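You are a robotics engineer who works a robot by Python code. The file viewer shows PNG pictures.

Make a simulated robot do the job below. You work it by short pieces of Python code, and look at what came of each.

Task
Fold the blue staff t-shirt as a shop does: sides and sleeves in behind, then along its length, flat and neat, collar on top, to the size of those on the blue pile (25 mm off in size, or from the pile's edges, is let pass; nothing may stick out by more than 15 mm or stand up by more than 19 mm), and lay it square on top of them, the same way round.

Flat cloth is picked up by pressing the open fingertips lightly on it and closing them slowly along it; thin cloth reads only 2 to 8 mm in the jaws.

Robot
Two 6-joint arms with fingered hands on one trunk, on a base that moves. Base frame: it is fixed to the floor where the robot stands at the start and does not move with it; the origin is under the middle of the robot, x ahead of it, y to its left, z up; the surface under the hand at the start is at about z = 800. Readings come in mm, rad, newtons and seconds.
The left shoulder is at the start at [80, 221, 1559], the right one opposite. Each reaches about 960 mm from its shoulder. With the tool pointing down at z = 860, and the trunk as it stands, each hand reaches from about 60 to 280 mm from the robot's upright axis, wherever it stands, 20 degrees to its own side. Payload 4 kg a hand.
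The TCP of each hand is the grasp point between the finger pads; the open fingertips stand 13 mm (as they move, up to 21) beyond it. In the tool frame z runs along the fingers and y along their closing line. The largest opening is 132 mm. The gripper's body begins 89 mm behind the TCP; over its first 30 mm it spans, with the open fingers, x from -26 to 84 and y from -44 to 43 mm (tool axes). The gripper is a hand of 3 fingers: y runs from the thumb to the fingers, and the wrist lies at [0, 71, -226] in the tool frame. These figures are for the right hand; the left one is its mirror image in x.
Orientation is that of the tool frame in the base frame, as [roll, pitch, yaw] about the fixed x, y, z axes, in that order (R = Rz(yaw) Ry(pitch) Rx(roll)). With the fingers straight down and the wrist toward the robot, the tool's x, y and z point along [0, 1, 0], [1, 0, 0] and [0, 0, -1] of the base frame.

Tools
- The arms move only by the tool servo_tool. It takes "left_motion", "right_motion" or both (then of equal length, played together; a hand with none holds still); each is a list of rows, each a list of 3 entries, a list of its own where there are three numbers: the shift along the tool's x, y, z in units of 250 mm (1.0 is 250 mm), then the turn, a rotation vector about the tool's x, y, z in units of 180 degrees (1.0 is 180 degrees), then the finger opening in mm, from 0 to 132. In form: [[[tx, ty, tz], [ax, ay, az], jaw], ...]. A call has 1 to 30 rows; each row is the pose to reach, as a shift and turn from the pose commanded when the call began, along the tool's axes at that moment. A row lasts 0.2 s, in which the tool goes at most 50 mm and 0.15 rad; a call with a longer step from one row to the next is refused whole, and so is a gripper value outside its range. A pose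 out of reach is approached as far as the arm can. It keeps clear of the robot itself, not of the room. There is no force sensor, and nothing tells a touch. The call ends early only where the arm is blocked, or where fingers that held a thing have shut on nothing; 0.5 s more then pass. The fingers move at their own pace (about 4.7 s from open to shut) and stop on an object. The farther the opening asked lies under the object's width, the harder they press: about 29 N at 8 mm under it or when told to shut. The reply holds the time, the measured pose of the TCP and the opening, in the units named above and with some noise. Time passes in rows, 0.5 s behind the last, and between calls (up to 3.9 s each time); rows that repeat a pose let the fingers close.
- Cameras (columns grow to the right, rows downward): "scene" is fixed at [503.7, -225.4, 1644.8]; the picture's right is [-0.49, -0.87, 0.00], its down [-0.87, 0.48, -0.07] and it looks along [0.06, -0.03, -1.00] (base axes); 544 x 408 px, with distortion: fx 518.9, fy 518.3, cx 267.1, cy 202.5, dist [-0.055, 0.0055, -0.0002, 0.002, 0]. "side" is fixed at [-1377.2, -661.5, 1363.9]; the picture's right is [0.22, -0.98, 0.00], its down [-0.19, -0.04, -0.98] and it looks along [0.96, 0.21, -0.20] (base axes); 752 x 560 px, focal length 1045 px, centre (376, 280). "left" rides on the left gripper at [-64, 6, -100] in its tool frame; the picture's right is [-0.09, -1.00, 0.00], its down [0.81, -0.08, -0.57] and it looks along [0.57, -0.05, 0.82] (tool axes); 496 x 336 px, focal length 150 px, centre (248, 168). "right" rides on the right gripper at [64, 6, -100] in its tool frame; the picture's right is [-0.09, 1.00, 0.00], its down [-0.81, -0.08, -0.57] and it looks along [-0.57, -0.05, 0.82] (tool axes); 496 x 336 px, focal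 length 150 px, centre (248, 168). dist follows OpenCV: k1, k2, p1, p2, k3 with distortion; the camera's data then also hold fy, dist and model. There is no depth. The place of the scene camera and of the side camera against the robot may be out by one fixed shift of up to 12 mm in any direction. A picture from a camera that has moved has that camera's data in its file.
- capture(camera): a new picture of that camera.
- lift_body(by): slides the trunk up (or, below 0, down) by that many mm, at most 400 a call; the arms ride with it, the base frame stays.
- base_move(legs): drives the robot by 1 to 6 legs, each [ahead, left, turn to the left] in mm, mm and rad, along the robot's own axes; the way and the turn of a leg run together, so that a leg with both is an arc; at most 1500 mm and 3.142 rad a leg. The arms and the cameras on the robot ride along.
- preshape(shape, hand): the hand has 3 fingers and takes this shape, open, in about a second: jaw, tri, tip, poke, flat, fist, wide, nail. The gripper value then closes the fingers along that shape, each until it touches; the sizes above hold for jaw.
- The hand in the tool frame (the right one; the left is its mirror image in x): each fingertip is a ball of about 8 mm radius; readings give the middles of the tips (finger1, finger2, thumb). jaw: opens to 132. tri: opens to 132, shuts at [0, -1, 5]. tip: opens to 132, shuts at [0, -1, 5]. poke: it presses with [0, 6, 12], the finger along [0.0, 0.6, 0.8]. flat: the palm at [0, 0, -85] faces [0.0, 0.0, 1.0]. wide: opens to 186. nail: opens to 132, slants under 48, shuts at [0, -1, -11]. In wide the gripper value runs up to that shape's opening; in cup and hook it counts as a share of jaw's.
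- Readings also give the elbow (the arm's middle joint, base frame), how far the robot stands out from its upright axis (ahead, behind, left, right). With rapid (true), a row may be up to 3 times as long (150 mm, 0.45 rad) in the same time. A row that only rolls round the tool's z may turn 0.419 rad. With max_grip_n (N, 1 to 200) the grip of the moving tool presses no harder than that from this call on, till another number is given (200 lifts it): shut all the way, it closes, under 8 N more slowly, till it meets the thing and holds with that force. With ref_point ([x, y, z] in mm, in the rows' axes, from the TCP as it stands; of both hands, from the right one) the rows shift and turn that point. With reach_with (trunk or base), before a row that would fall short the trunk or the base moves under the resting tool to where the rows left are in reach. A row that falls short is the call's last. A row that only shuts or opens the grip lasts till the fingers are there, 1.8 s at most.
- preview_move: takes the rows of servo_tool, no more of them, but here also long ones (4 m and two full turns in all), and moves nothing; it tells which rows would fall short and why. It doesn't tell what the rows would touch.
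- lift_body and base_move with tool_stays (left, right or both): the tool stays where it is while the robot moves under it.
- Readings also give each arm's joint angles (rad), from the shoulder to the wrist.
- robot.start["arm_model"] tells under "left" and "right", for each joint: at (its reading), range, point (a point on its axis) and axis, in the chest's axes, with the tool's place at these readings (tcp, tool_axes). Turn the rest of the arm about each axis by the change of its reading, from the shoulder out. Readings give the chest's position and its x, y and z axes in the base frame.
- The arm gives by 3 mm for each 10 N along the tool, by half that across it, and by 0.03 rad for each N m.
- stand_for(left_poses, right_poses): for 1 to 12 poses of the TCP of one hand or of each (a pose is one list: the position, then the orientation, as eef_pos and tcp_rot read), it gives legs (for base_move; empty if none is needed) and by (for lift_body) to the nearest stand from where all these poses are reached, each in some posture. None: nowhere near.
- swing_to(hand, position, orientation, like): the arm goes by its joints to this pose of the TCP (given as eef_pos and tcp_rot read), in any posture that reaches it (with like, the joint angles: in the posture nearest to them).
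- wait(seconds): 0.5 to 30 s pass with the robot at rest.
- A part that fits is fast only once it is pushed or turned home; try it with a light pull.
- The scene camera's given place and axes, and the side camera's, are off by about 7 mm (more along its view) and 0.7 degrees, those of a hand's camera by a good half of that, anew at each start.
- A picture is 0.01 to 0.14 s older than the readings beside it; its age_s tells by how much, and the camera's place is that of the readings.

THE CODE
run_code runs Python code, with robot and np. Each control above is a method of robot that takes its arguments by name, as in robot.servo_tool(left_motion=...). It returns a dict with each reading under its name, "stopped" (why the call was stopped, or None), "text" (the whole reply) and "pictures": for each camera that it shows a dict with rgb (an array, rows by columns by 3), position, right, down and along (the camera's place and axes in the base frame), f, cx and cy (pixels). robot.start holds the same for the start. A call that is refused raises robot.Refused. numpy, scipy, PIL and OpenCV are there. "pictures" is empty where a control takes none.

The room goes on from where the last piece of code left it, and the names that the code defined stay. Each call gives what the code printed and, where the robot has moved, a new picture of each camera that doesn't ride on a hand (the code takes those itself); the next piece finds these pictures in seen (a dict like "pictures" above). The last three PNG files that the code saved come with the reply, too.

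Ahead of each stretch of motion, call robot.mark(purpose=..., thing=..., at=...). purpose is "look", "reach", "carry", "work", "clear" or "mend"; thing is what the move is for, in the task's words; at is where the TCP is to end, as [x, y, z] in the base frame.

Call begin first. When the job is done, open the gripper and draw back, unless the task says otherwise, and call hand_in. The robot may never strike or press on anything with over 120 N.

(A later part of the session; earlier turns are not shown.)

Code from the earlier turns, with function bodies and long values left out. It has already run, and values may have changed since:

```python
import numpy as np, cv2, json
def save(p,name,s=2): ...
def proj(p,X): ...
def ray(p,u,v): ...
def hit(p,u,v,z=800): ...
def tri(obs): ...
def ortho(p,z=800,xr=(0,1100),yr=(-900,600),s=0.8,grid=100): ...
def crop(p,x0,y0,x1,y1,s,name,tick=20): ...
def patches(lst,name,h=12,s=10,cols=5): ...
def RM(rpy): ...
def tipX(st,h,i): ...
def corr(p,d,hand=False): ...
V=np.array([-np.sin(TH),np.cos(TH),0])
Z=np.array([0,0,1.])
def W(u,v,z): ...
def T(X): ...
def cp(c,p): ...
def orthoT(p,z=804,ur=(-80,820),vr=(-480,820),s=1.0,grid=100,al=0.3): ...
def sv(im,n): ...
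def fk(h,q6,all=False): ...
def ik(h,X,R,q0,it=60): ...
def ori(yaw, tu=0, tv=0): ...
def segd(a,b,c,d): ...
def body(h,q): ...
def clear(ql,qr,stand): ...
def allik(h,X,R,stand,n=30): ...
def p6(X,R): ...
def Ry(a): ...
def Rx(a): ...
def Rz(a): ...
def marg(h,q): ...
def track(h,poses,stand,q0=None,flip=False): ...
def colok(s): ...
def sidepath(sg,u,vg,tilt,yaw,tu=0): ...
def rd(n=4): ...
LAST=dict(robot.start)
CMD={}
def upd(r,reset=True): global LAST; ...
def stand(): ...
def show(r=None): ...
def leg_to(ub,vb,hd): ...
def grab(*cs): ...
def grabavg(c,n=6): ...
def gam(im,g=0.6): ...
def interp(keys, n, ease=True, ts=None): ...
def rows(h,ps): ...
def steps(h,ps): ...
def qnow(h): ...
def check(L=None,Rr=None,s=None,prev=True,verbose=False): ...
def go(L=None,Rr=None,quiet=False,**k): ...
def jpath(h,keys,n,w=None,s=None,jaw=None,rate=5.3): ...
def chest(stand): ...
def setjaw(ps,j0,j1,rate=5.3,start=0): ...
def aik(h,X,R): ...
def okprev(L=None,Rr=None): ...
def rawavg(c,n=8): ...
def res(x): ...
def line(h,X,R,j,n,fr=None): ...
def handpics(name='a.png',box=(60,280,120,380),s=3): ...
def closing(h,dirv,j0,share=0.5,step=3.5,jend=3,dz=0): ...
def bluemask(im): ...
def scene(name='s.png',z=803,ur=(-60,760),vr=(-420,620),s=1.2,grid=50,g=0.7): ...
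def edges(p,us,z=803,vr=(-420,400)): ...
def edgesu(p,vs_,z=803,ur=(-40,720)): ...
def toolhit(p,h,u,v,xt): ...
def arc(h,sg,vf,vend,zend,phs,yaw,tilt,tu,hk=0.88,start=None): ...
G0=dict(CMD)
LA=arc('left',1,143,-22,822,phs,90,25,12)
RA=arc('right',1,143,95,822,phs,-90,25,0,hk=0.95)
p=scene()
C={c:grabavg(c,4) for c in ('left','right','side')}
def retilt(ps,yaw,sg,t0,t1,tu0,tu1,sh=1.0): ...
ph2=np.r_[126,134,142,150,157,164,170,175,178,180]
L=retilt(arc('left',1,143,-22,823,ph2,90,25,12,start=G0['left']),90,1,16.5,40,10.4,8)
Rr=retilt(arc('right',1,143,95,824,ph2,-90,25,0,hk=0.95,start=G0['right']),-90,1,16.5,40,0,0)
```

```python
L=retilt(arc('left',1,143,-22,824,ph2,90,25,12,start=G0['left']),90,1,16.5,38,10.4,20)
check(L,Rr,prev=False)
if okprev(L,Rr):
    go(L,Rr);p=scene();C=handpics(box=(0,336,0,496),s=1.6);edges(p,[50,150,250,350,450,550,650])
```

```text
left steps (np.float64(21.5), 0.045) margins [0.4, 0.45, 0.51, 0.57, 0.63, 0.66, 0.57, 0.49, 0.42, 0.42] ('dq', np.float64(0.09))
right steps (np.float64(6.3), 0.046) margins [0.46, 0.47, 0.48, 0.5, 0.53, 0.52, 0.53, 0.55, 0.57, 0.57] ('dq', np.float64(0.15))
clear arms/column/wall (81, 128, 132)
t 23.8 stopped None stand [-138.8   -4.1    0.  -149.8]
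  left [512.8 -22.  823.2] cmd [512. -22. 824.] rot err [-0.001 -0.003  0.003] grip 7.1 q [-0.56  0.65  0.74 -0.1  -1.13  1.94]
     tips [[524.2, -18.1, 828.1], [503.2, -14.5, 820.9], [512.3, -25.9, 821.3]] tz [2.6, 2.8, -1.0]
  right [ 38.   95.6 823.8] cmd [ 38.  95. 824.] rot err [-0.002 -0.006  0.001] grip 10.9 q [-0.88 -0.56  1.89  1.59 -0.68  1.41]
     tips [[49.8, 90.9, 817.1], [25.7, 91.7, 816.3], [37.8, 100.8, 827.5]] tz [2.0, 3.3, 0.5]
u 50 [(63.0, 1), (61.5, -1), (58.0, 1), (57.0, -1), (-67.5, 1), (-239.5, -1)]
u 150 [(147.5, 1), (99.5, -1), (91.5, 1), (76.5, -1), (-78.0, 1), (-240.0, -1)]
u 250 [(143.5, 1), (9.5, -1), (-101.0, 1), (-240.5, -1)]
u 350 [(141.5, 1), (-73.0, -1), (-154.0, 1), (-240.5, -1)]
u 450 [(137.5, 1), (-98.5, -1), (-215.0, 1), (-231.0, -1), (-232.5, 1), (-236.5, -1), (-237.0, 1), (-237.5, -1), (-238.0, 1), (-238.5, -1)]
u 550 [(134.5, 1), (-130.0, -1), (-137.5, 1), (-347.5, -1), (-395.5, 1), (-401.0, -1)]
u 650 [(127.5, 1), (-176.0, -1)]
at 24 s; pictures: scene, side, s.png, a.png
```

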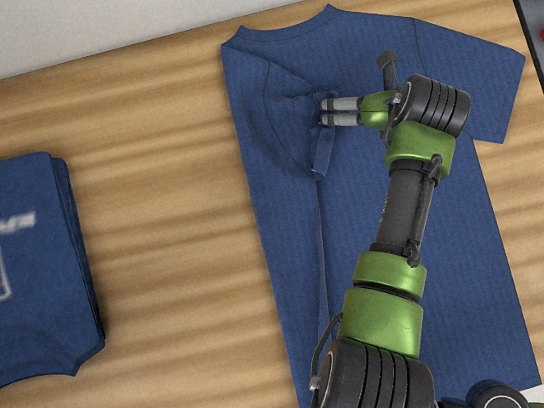

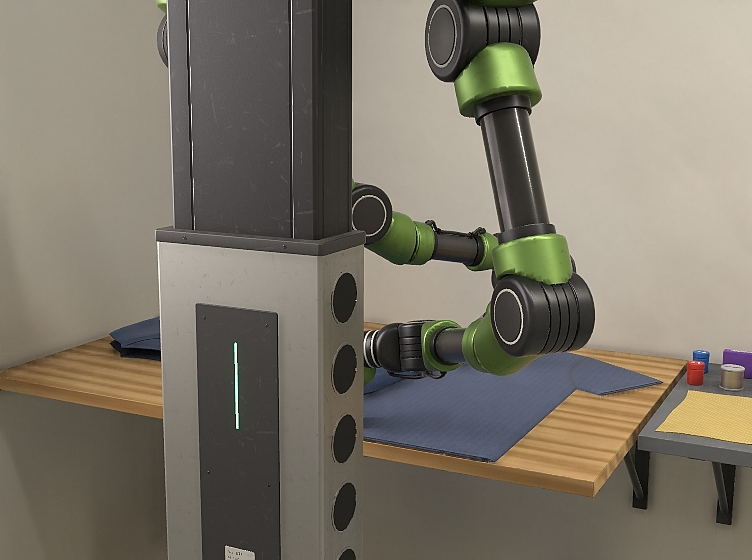

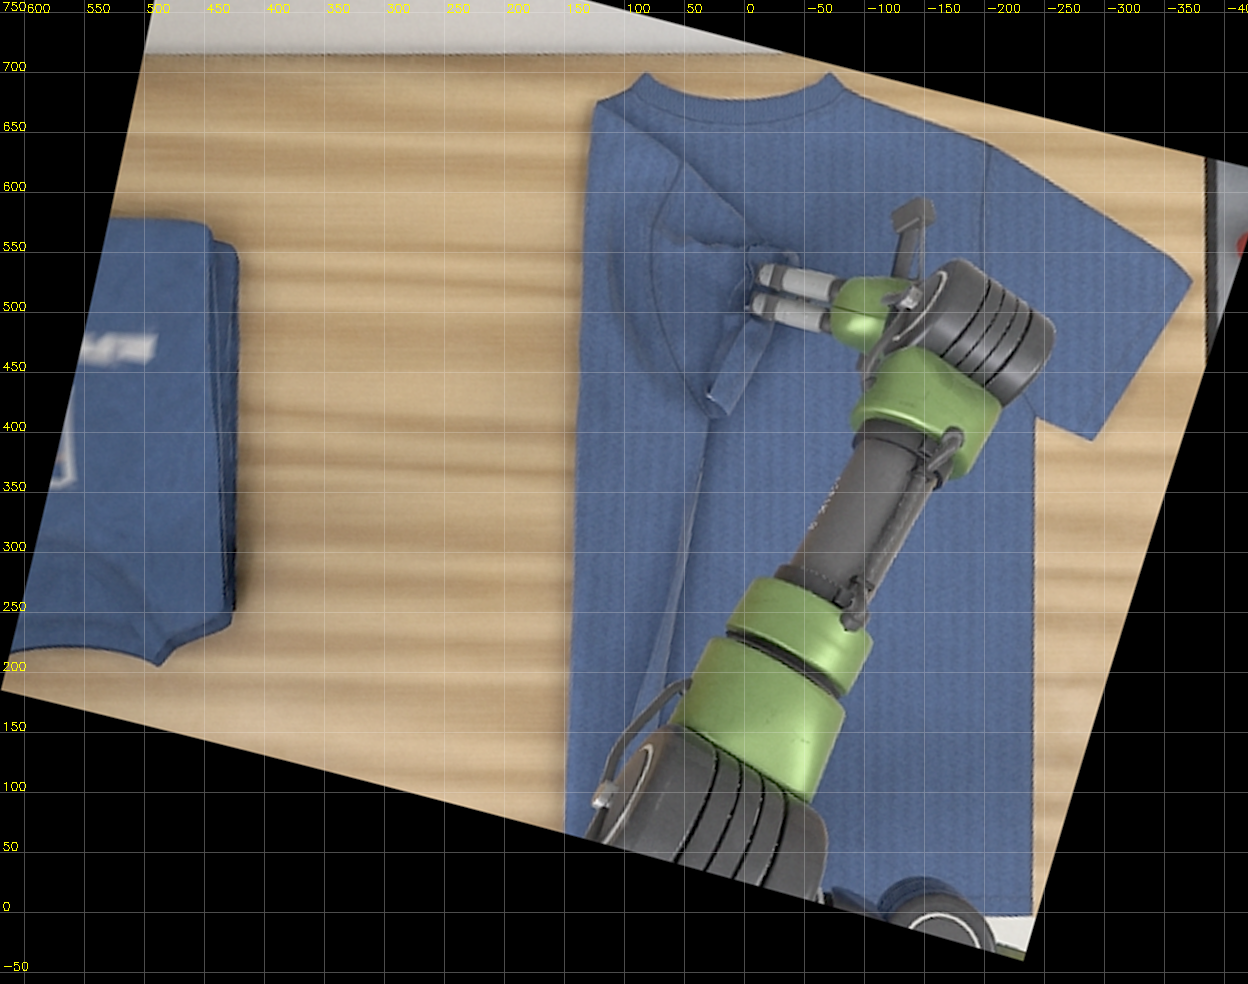

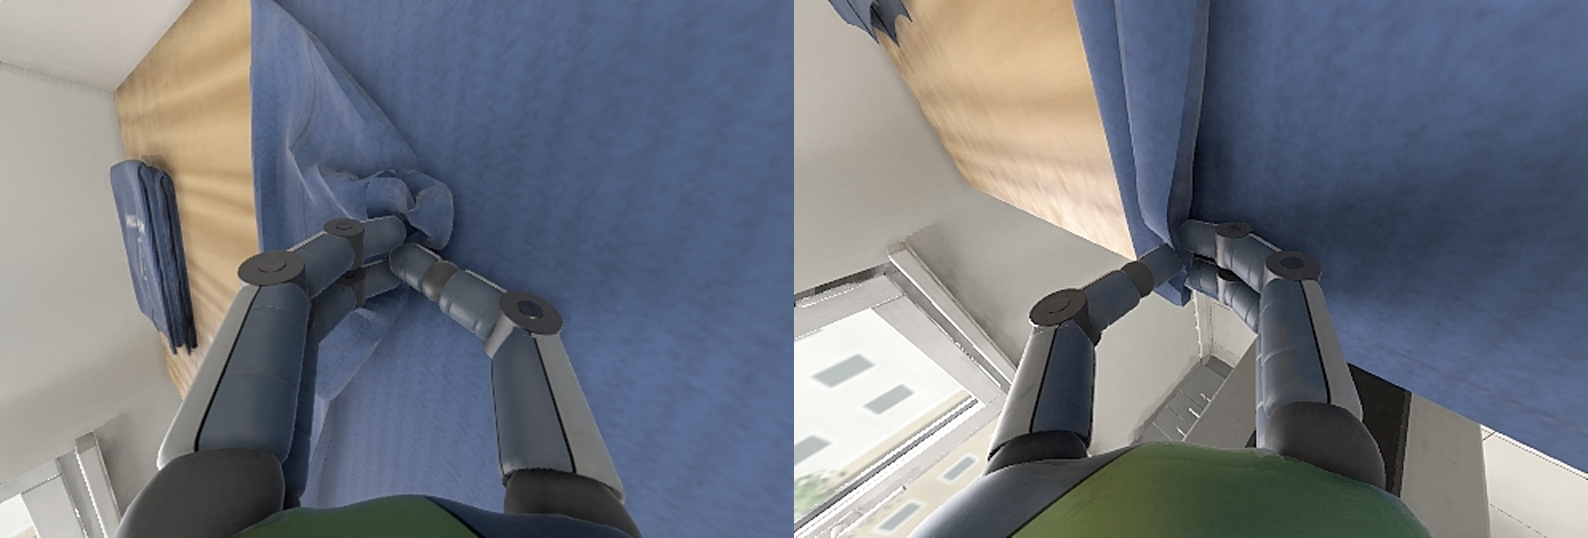

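```python
Rl=CMD['left'][1];Rq=CMD['right'][1]
L=[(W(*x),Rl,0.) for x in [(514,-16,832),(517,-6,842),(520,4,846),(521,6,840),(520,1,830),(519,-3,824)]]
Rr=line('right',W(38,81,825),Rq,0.,6)
check(L,Rr,prev=False)
if okprev(L,Rr):
    go(L,Rr);p=scene(vr=(-300,300),s=1.4);edges(p,[80,150,250,350,450,550,650],vr=(100,300))
```

```text
left steps (np.float64(14.5), 0.0) margins [0.47, 0.54, 0.57, 0.55, 0.49, 0.45] ('dq', np.float64(0.07))
right steps (np.float64(2.3), 0.0) margins [0.58, 0.58, 0.57, 0.57, 0.56, 0.56] ('dq', np.float64(0.01))
clear arms/column/wall (142, 125, 140)
t 25.8 stopped None stand [-138.8   -4.1    0.  -149.8]
  left [519.6  -3.1 822.8] cmd [519.  -3. 824.] rot err [-0.003 -0.002  0.004] grip 7.1 q [-0.53  0.63  0.77 -0.09 -1.14  1.9 ]
     tips [[531.1, 0.9, 827.7], [510.1, 4.5, 820.5], [519.2, -6.9, 820.9]] tz [2.6, 2.8, -1.0]
  right [ 37.6  81.9 824.8] cmd [ 38.  81. 825.] rot err [-0.002 -0.006  0.001] grip 10.9 q [-0.82 -0.59  1.9   1.59 -0.74  1.39]
     tips [[49.3, 77.2, 818.1], [25.2, 78.0, 817.3], [37.4, 87.1, 828.5]] tz [2.0, 3.3, 0.5]
u 80 [(145.0, 1), (140.5, -1)]
u 150 [(145.0, 1), (117.5, -1), (110.0, 1)]
u 250 [(143.0, 1)]
u 350 [(142.0, 1)]
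u 450 [(139.0, 1)]
u 550 [(136.5, 1)]
u 650 [(128.0, 1)]
at 26 s; pictures: scene, side, s.png
```

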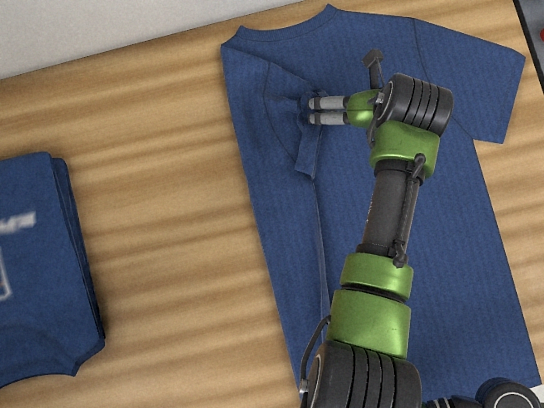

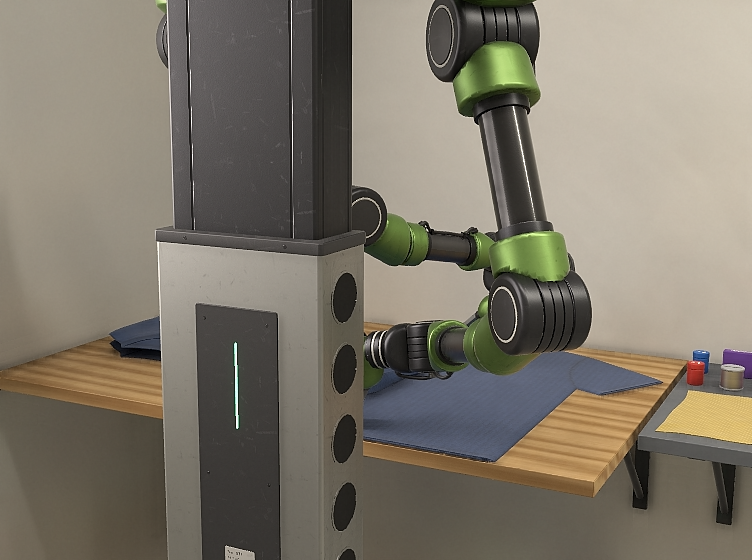

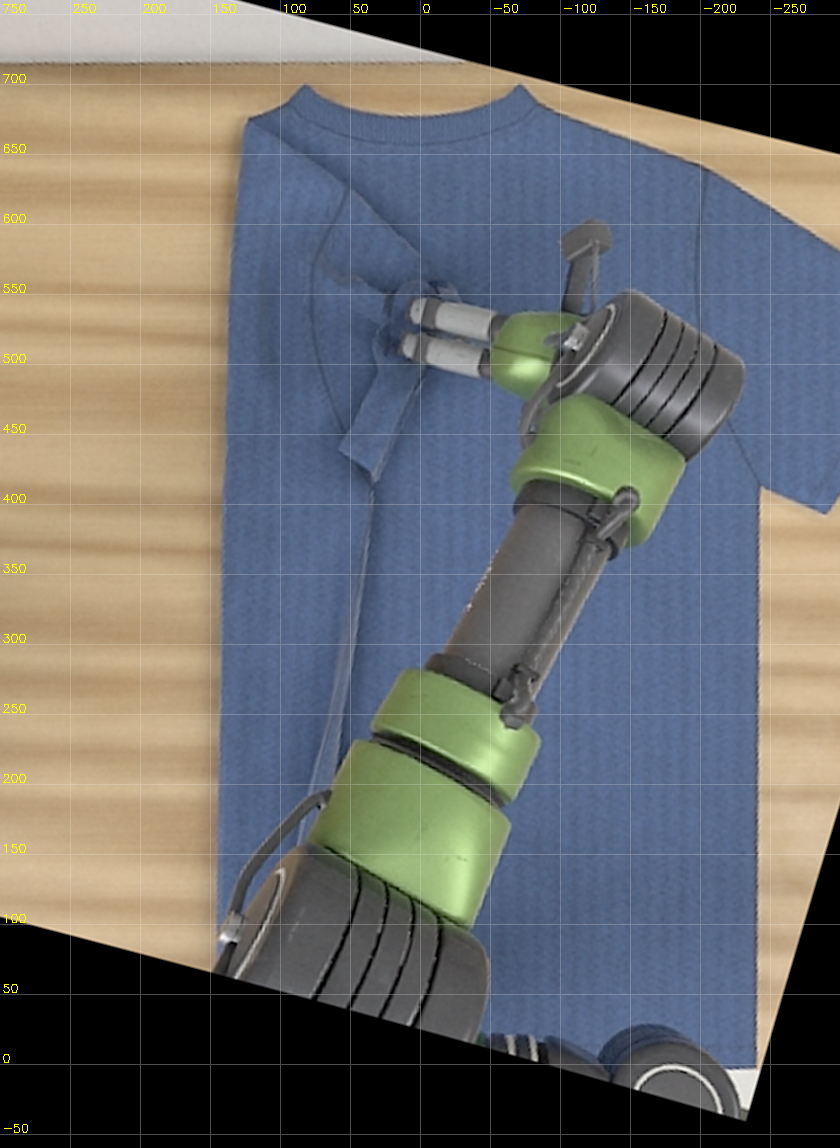

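```python
def tipspose(u,va,za,zb,j,yaw,sg,tu=0):
    # outer tip A (toward sg*v) at (va,za); inner tip B at height zb
    d=j+17;t=np.degrees(np.arcsin((za-zb)/d));R=ori(yaw,tu,sg*t)
    mid=W(u,sg*(va-d/2*np.cos(np.radians(t))),(za+zb)/2)
    return (mid-R[:,2]*4.5,R,float(j))
kl=tipspose(519,2,827,816,26,90,1,10);kr=tipspose(38,86,827,816,26,-90,1,0)
L=interp([CMD['left'],kl],7,ease=False);Rr=interp([CMD['right'],kr],7,ease=False)
L=setjaw(L,5,26,4);Rr=setjaw(Rr,7,26,4)
for h,ps in (('left',L),('right',Rr)):
    print([[round(T(p[0]+p[1]@np.array([0,s*(8.5+p[2]/2),4]))[2]) for s in(1,-1)] for p in ps])
check(L,Rr,prev=False)
if okprev(L,Rr):
    robot.mark(purpose='clear',thing='let go of the folded left side',at=kl[0].tolist())
    go(L,Rr);p=scene(vr=(-300,300),s=1.4);C=handpics(box=(0,336,0,496),s=1.6);edges(p,[80,150,250,350,450,550,650],vr=(100,300))
```

```text
[[829, 814], [829, 813], [829, 813], [829, 814], [829, 814], [828, 815], [827, 816]]
[[814, 830], [813, 831], [813, 831], [813, 831], [814, 830], [815, 829], [816, 827]]
left steps (np.float64(2.4), 0.063) margins [0.48, 0.5, 0.52, 0.53, 0.54, 0.55, 0.55] ('dq', np.float64(0.07))
right steps (np.float64(2.4), 0.063) margins [0.56, 0.56, 0.55, 0.52, 0.5, 0.48, 0.47] ('dq', np.float64(0.15))
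clear arms/column/wall (114, 126, 123)
t 27.9 stopped None stand [-138.8   -4.1    0.  -149.8]
  left [518.5 -19.1 824.3] cmd [518.2 -19.9 825.8] rot err [-0.001  0.002  0.   ] grip 20.3 q [-0.4   0.61  0.87  0.38 -1.2   1.8 ]
     tips [[531.4, -10.4, 826.9], [507.6, -7.8, 822.8], [518.3, -30.0, 821.6]] tz [1.9, 2.4, -0.2]
  right [ 38.1  64.9 825.5] cmd [ 38.   64.1 825.9] rot err [ 0.001 -0.001  0.004] grip 24.6 q [-1.03 -0.52  2.09  0.63 -0.79  2.33]
     tips [[50.3, 46.2, 814.5], [26.0, 46.3, 814.7], [38.1, 87.3, 827.0]] tz [5.8, 5.7, 4.3]
u 80 [(150.5, 1), (150.0, -1)]
u 150 []
u 250 [(132.0, 1), (115.5, -1)]
u 350 [(124.5, 1)]
u 450 [(116.0, 1)]
u 550 [(111.0, 1)]
u 650 [(101.0, 1)]
at 29 s; pictures: scene, side, s.png, a.png
```

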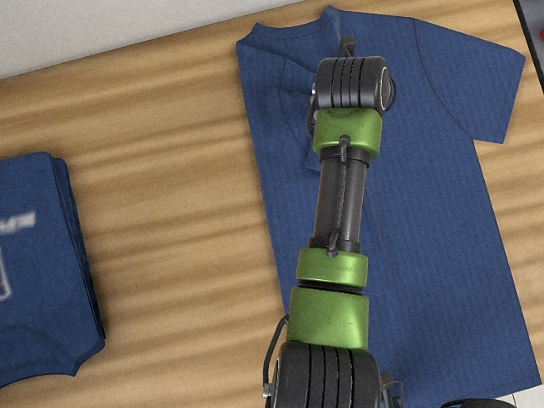

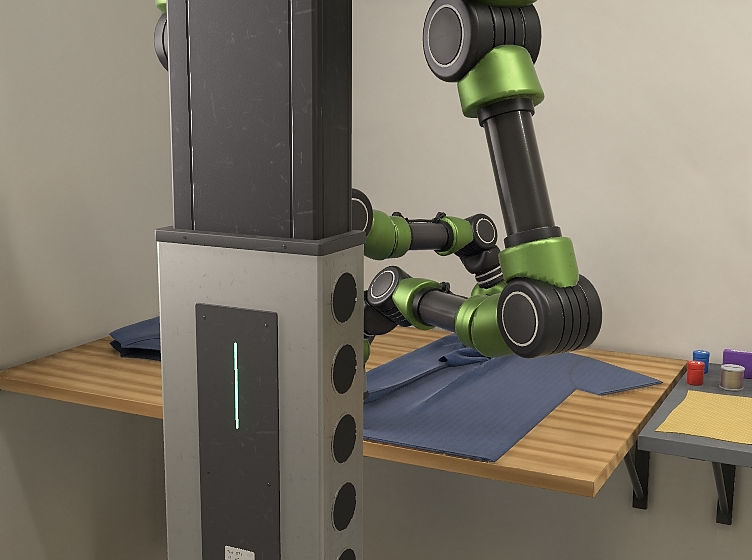

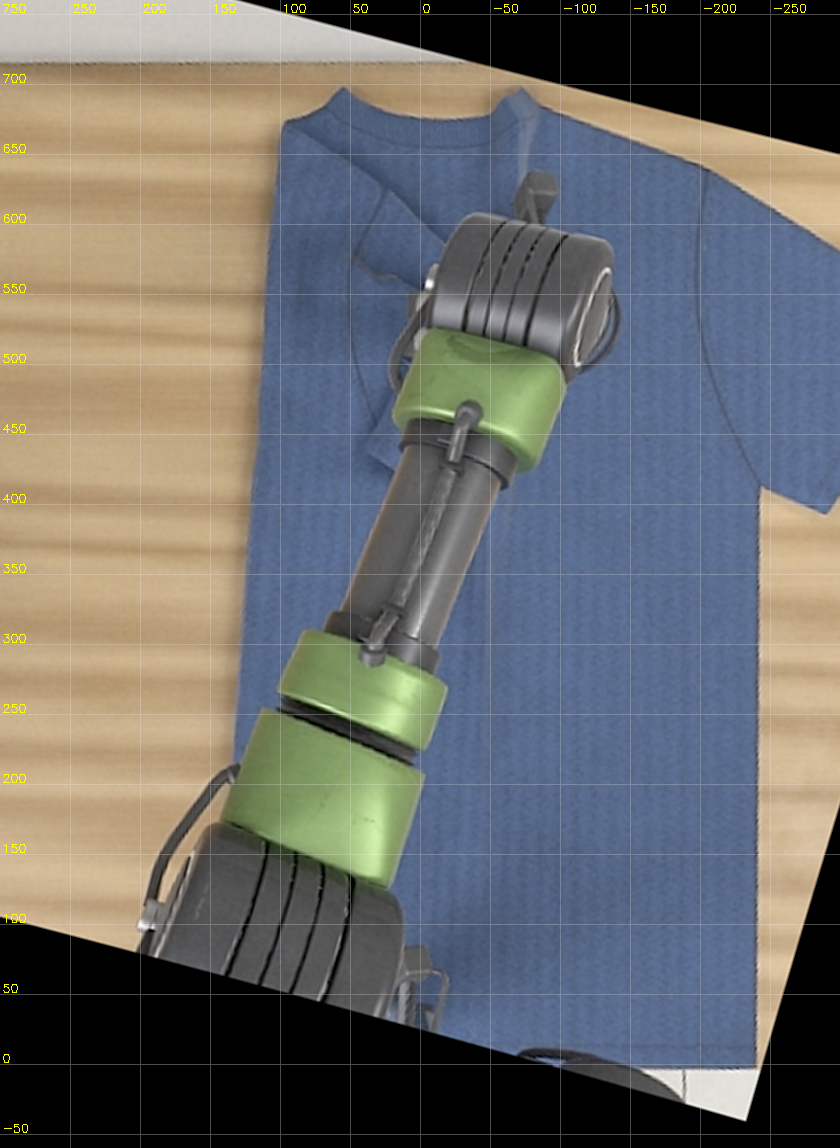

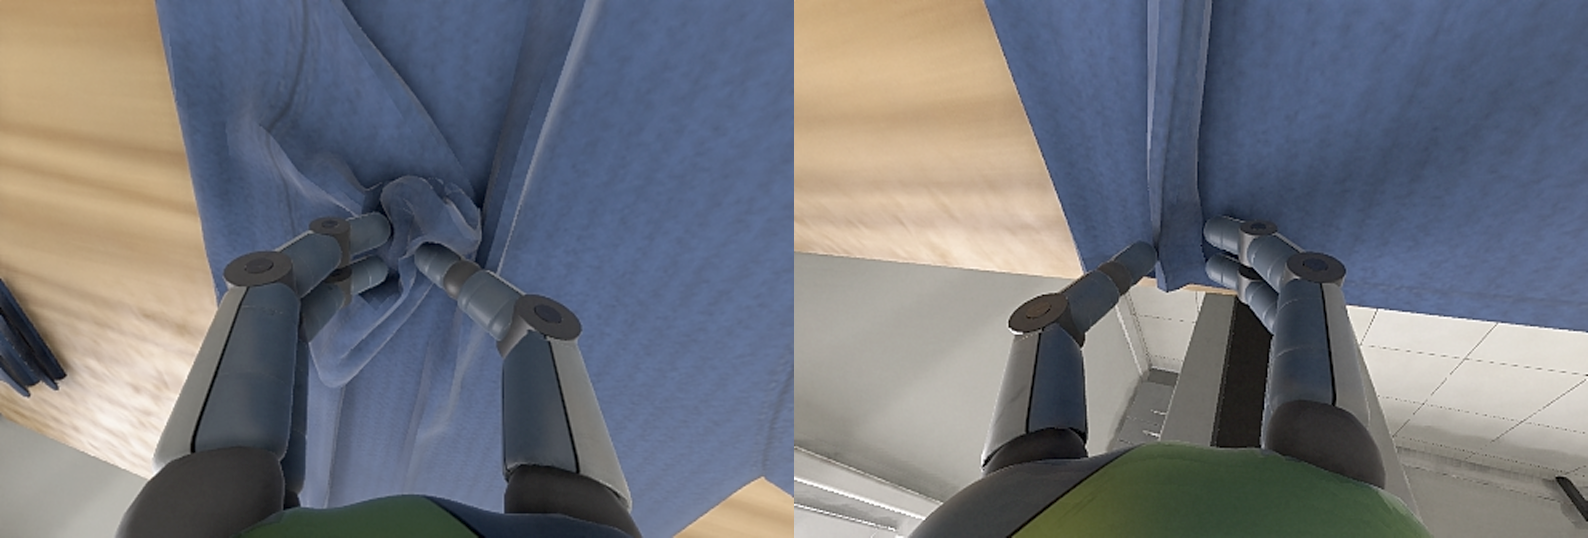

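```python
C={c:grabavg(c,4) for c in ('left','right','side')}
crop(dict(rgb=gam(C['left']['rgb'],0.7)),140,40,380,290,4,'a.png')
crop(dict(rgb=gam(C['right']['rgb'],0.7)),170,0,310,220,5,'b.png')
crop(dict(rgb=gam(C['side']['rgb'],0.7)),350,300,560,450,5,'c.png')
print(LAST['left_fingertips'],LAST['right_fingertips'])
```

```text
[[-12.7, 9.1, 1.9], [11.5, 10.5, 2.4], [0.2, -11.3, -0.2]] [[12.3, 20.9, 5.8], [-12.0, 20.8, 5.7], [-0.1, -22.0, 4.3]]
at 29 s; pictures: a.png, b.png, c.png
```

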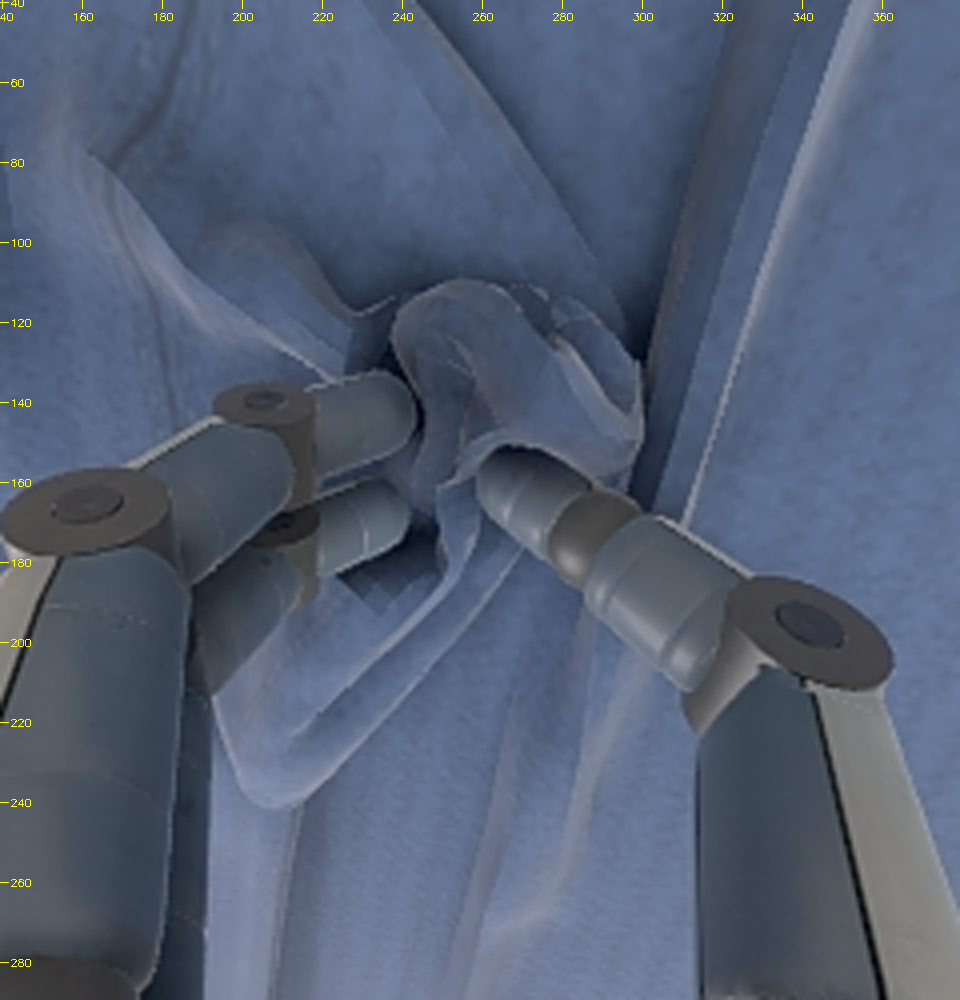

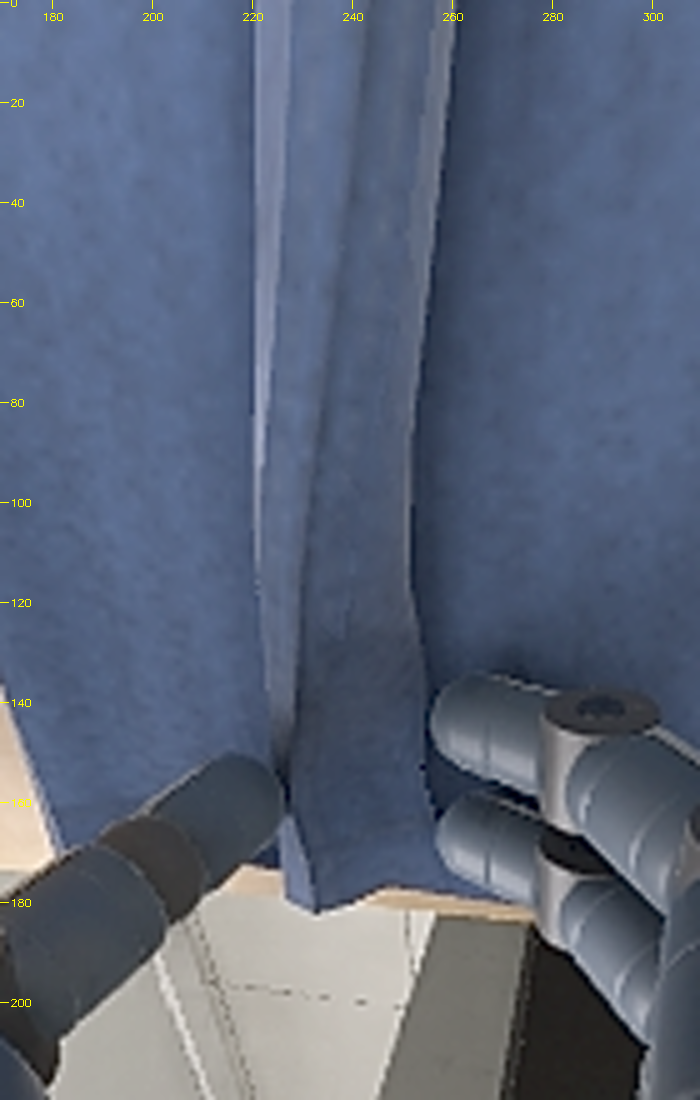

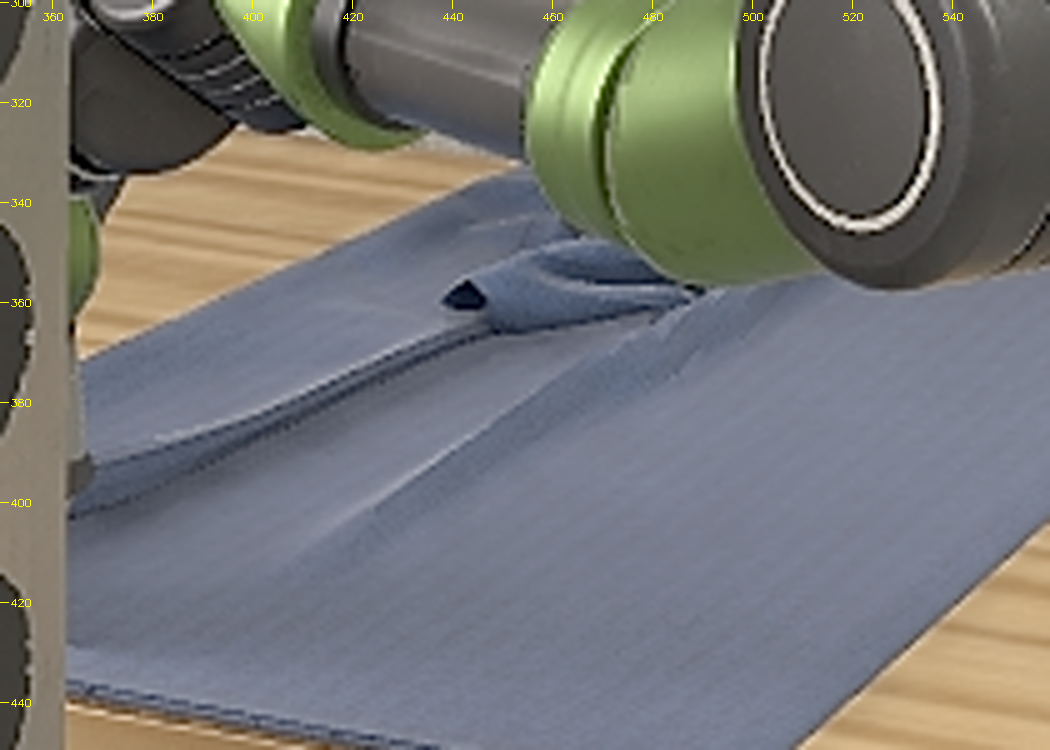

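```python
Rl=ori(90,7,8)
L=interp([CMD['left'],(W(518.5,-18,818),Rl,26)],3,ease=False)
L+=[(W(518.5+0.4*i,-18+4.5*i,818),Rl,26.) for i in range(1,7)]
k1=tipspose(38,70,821,816,26,-90,1,0);k2=tipspose(38,22,820,816,26,-90,1,0)
Rr=interp([CMD['right'],k1,k2],9,ease=False)
check(L,Rr,prev=False)
if okprev(L,Rr):
    robot.mark(purpose='mend',thing='wrinkle in the t-shirt and its upright hem edge',at=L[-1][0].tolist())
    go(L,Rr);p=scene(vr=(-300,300),s=1.4);C=handpics(box=(0,336,0,496),s=1.6);edges(p,[80,150,250,350,450,550,650],vr=(-300,300))
```

```text
left steps (np.float64(4.5), 0.043) margins [0.53, 0.52, 0.5, 0.51, 0.52, 0.53, 0.53, 0.54, 0.55] ('dq', np.float64(0.05))
right steps (np.float64(13.6), 0.032) margins [0.47, 0.46, 0.46, 0.45, 0.44, 0.43, 0.42, 0.4, 0.39] ('dq', np.float64(0.05))
clear arms/column/wall (113, 130, 114)
t 31.5 stopped None stand [-138.8   -4.1    0.  -149.8]
  left [522.4   7.7 819.9] cmd [520.9   9.  818. ] rot err [ 0.003 -0.005  0.001] grip 14.6 q [-0.3   0.6   0.88  0.54 -1.24  1.7 ]
     tips [[535.2, 21.3, 817.7], [511.9, 20.8, 815.1], [521.9, -8.7, 814.6]] tz [5.6, 5.2, 2.9]
  right [ 37.1   1.5 822.2] cmd [3.800e+01 2.000e-01 8.225e+02] rot err [ 0.002 -0.002  0.001] grip 24.9 q [-0.94 -0.59  2.17  0.54 -0.96  2.34]
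     tips [[49.4, -18.8, 814.4], [25.1, -18.7, 814.6], [37.1, 23.8, 820.0]] tz [5.8, 5.7, 4.3]
u 80 [(62.0, 1), (-40.5, -1), (-56.0, 1), (-239.0, -1)]
u 150 [(64.0, 1), (-239.5, -1)]
u 250 [(45.0, 1), (-240.5, -1)]
u 350 [(131.5, 1), (111.5, -1), (40.0, 1), (-241.0, -1)]
u 450 [(130.0, 1), (83.0, -1), (-12.0, 1)]
u 550 [(129.5, 1), (74.0, -1), (73.0, 1), (56.0, -1), (48.0, 1), (46.5, -1), (46.0, 1), (42.0, -1), (40.5, 1), (28.0, -1)]
u 650 [(123.0, 1), (-177.0, -1)]
at 33 s; pictures: scene, side, s.png, a.png
```

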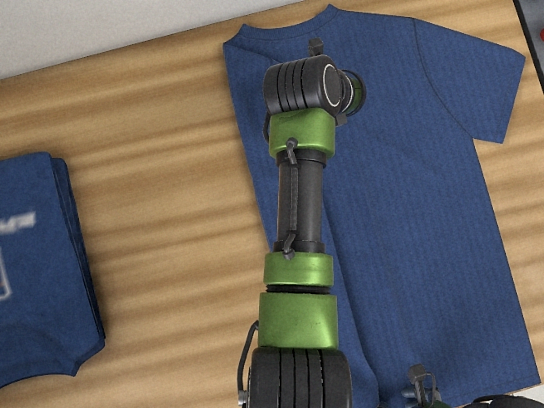

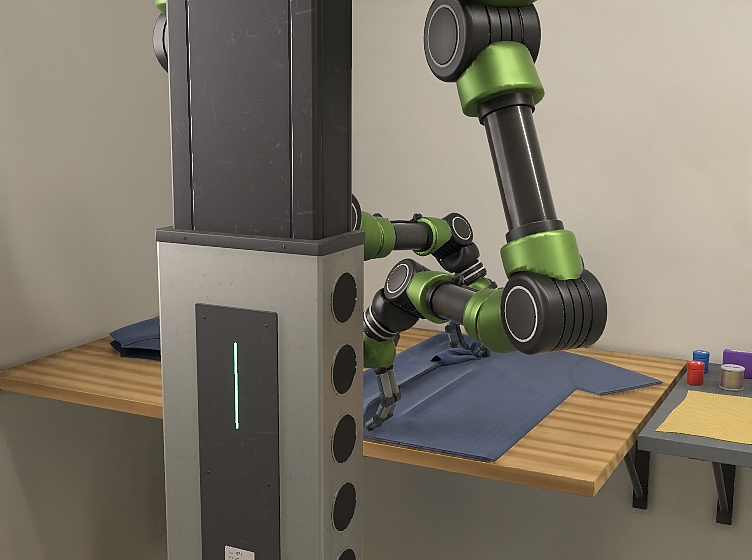

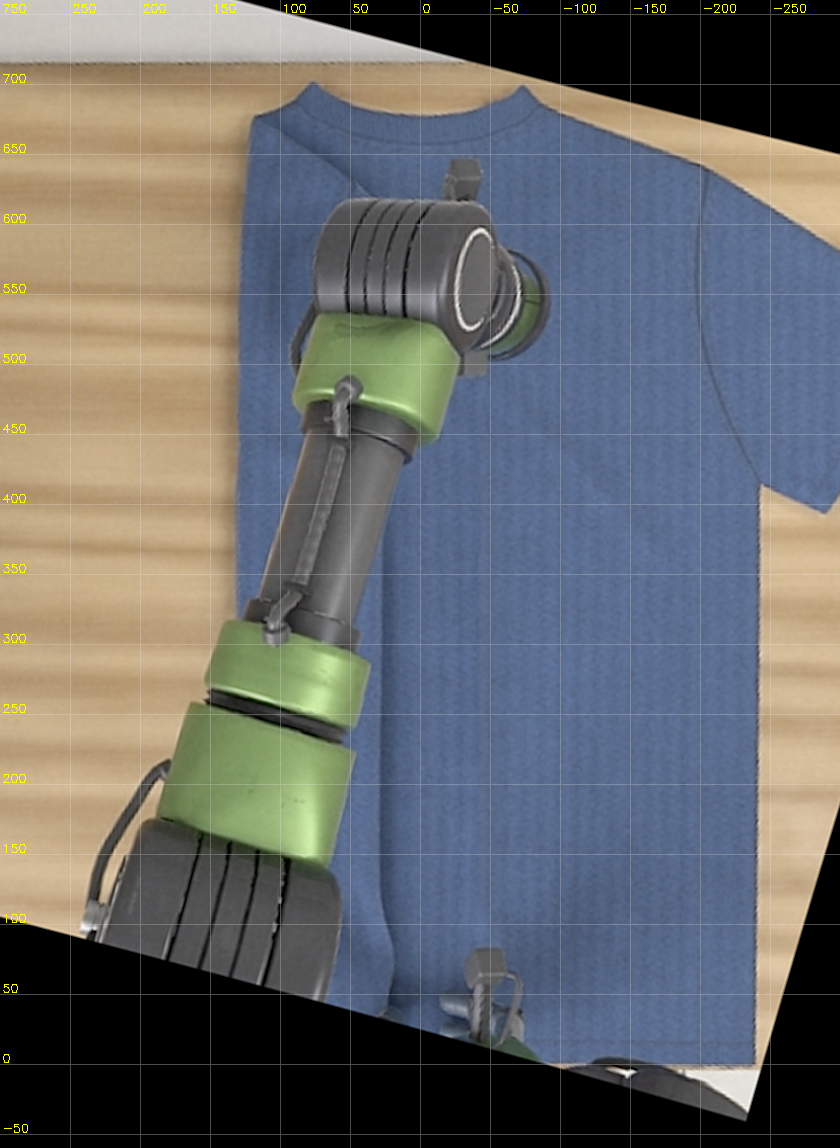

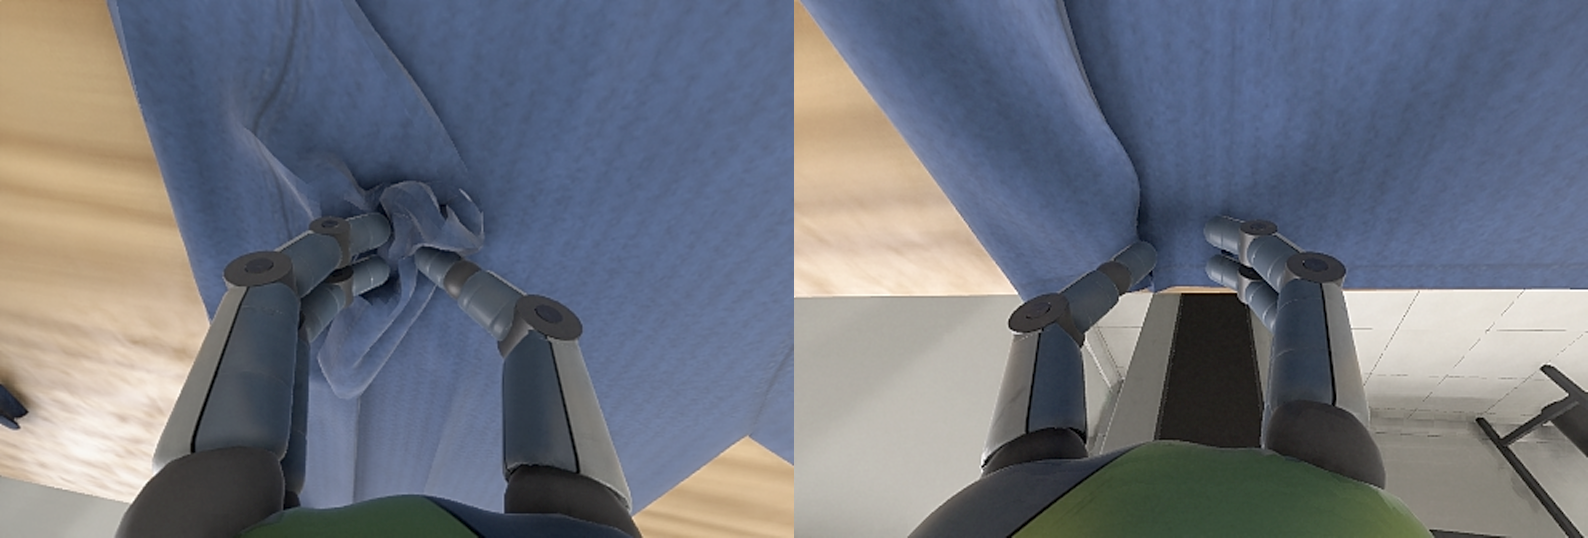

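```python
sv(gam(orthoT(C['right'],z=806,ur=(-40,160),vr=(-260,260),s=2,grid=20,al=0.15),0.7),'b.png');edges(C['right'],[10,40,80,110],z=806,vr=(60,300))
X,R,_=CMD['left']
L=[(X+Z*dz-V*dv,R,j) for dz,dv,j in [(2,0,31),(4,0,36),(6,0,41),(7,0,46),(8,0,48),(8,0,48),(8,0,48)]]
robot.mark(purpose='clear',thing='let go of the left sleeve',at=L[-1][0].tolist())
go(L,None)
C={c:grabavg(c,4) for c in ('left','side')}
crop(dict(rgb=gam(C['left']['rgb'],0.7)),140,40,380,290,4,'a.png')
crop(dict(rgb=gam(C['side']['rgb'],0.7)),350,300,560,450,5,'c.png')
```

```text
u 10 [(130.0, 1)]
u 40 [(132.5, 1)]
u 80 [(134.5, 1)]
u 110 [(137.0, 1)]
t 34.5 stopped None stand [-138.8   -4.1    0.  -149.8]
  left [521.    9.5 824.4] cmd [520.9   9.  826. ] rot err [ 0.    -0.002  0.001] grip 49.3 q [-0.3   0.59  0.91  0.53 -1.26  1.71]
     tips [[533.6, 40.4, 824.8], [509.4, 41.2, 822.5], [521.6, -24.1, 815.3]] tz [5.4, 4.8, 4.4]
  right [ 37.3   1.6 822.3] cmd [3.800e+01 2.000e-01 8.225e+02] rot err [ 0.001 -0.002  0.001] grip 24.9 q [-0.94 -0.59  2.17  0.54 -0.96  2.34]
     tips [[49.6, -18.6, 814.5], [25.3, -18.5, 814.7], [37.2, 23.9, 820.1]] tz [5.8, 5.7, 4.3]
at 35 s; pictures: scene, side, b.png, a.png, c.png
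```

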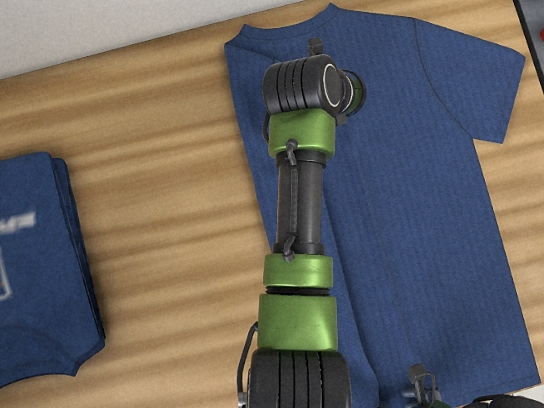

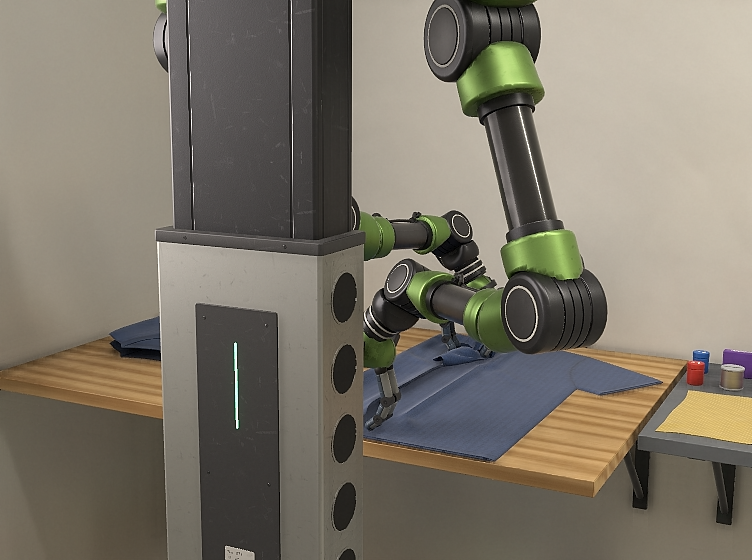

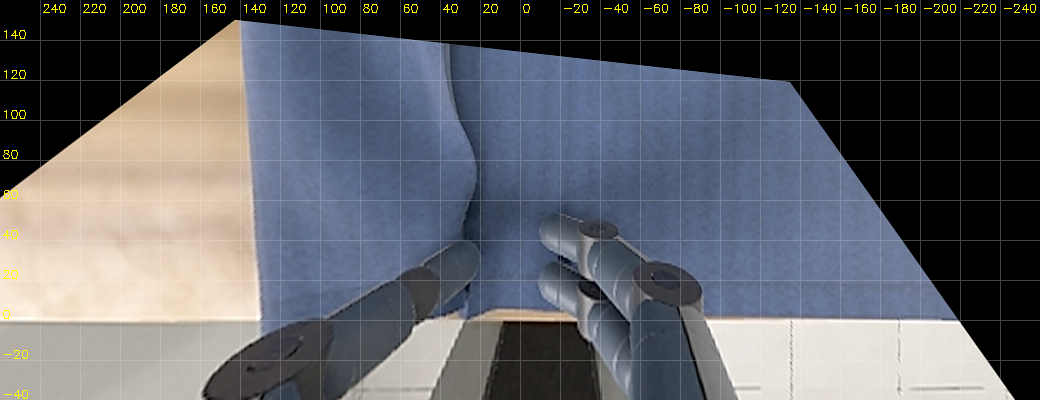

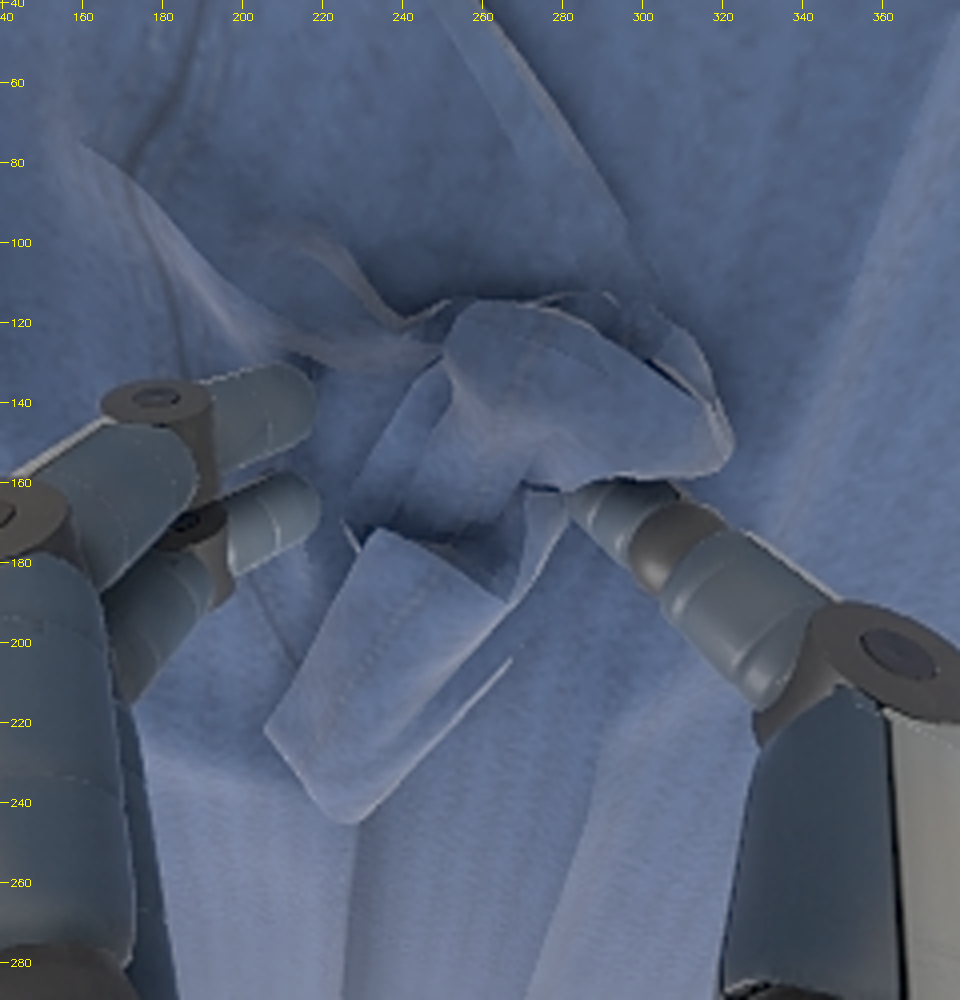

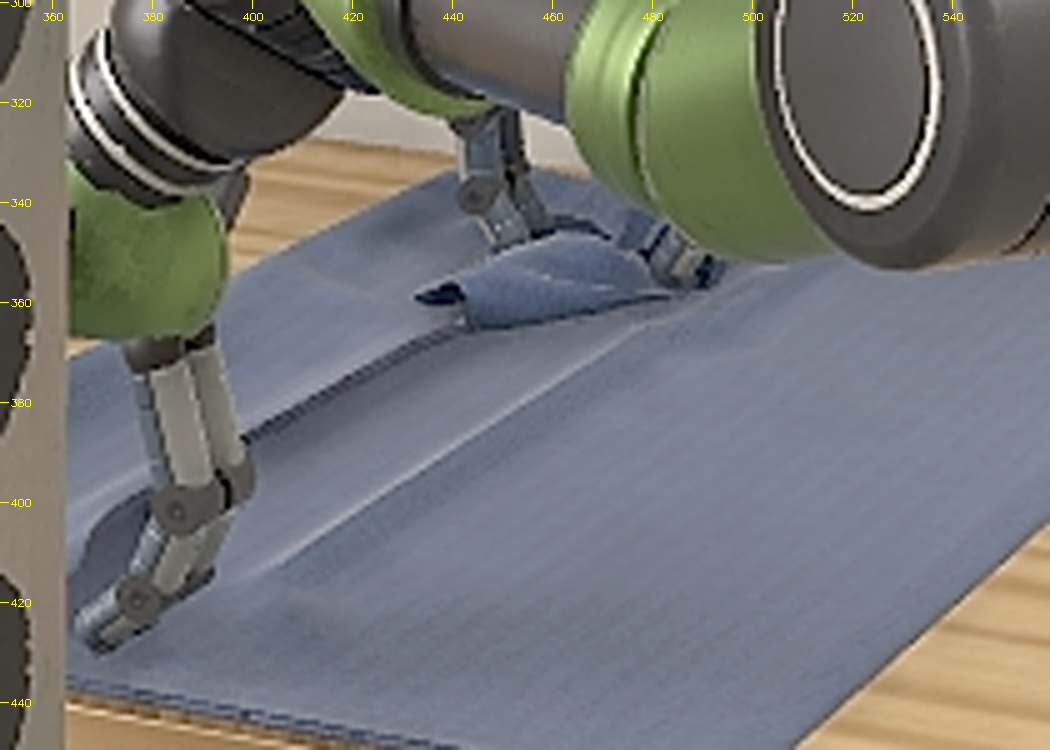

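```python
X,R,_=CMD['left']
L=interp([CMD['left'],(W(519,-10,848),R,48),(W(528,30,885),ori(90,6,-6),40),(W(540,112,862),ori(90,0,-22),20)],14)
L=[(p[0],p[1],j) for p,j in zip(L,[48,48,48,48,48,44,40,36,32,28,24,20,20,20])]
Rr=interp([CMD['right'],(W(45,-25,850),CMD['right'][1],26),(W(250,-110,900),ori(-90,5,15),20),(W(440,-110,880),ori(-100,5,25),12)],14)
Rr=setjaw(Rr,26,12,3.5,start=4)
check(L,Rr,prev=False)
if okprev(L,Rr):
    robot.mark(purpose='mend',thing='doubled-back end of the left sleeve',at=W(480,40,820).tolist())
    go(L,Rr);p=scene(vr=(-300,300),s=1.4);C=handpics(box=(0,336,0,496),s=1.6);edges(p,[80,150,250,350,450,550,650],vr=(-300,300))
```

```text
left steps (np.float64(16.7), 0.051) margins [0.59, 0.62, 0.66, 0.65, 0.62, 0.59, 0.57, 0.55, 0.53, 0.51, 0.49, 0.47, 0.4, 0.33] ('dq', np.float64(0.1))
right steps (np.float64(43.6), 0.05) margins [0.34, 0.28, 0.24, 0.23, 0.25, 0.3, 0.32, 0.3, 0.3, 0.33, 0.36, 0.41, 0.46, 0.48] ('dq', np.float64(0.22))
clear arms/column/wall (154, 51, 82)
t 39.0 stopped None stand [-138.8   -4.1    0.  -149.8]
  left [541.1 111.7 861.2] cmd [540. 112. 862.] rot err [-0.005 -0.003  0.005] grip 20.4 q [ 0.07  0.7   0.68  1.07 -1.54  1.36]
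     tips [[552.9, 126.1, 850.0], [529.4, 126.6, 849.8], [540.2, 93.2, 864.5]] tz [5.1, 5.0, 3.8]
  right [ 440.1 -109.8  878.6] cmd [ 440. -110.  880.] rot err [-0.001 -0.001  0.001] grip 12.0 q [ 0.09  0.24  1.45  1.13 -1.52  1.71]
     tips [[449.6, -123.0, 868.3], [427.0, -117.2, 868.4], [443.6, -94.4, 881.1]] tz [4.6, 5.0, 4.5]
u 80 [(129.0, 1), (-239.0, -1)]
u 150 [(131.5, 1), (-239.5, -1)]
u 250 [(132.0, 1), (-240.5, -1)]
u 350 [(131.0, 1), (-241.0, -1)]
u 450 [(129.0, 1), (-202.5, -1), (-230.0, 1), (-239.5, -1), (-288.5, 1), (-290.0, -1)]
u 550 [(140.0, 1), (134.0, -1), (133.5, 1), (133.0, -1), (131.5, 1), (-248.0, -1), (-279.0, 1)]
u 650 [(120.5, 1), (-178.0, -1)]
at 39 s; pictures: scene, side, s.png, a.png
```

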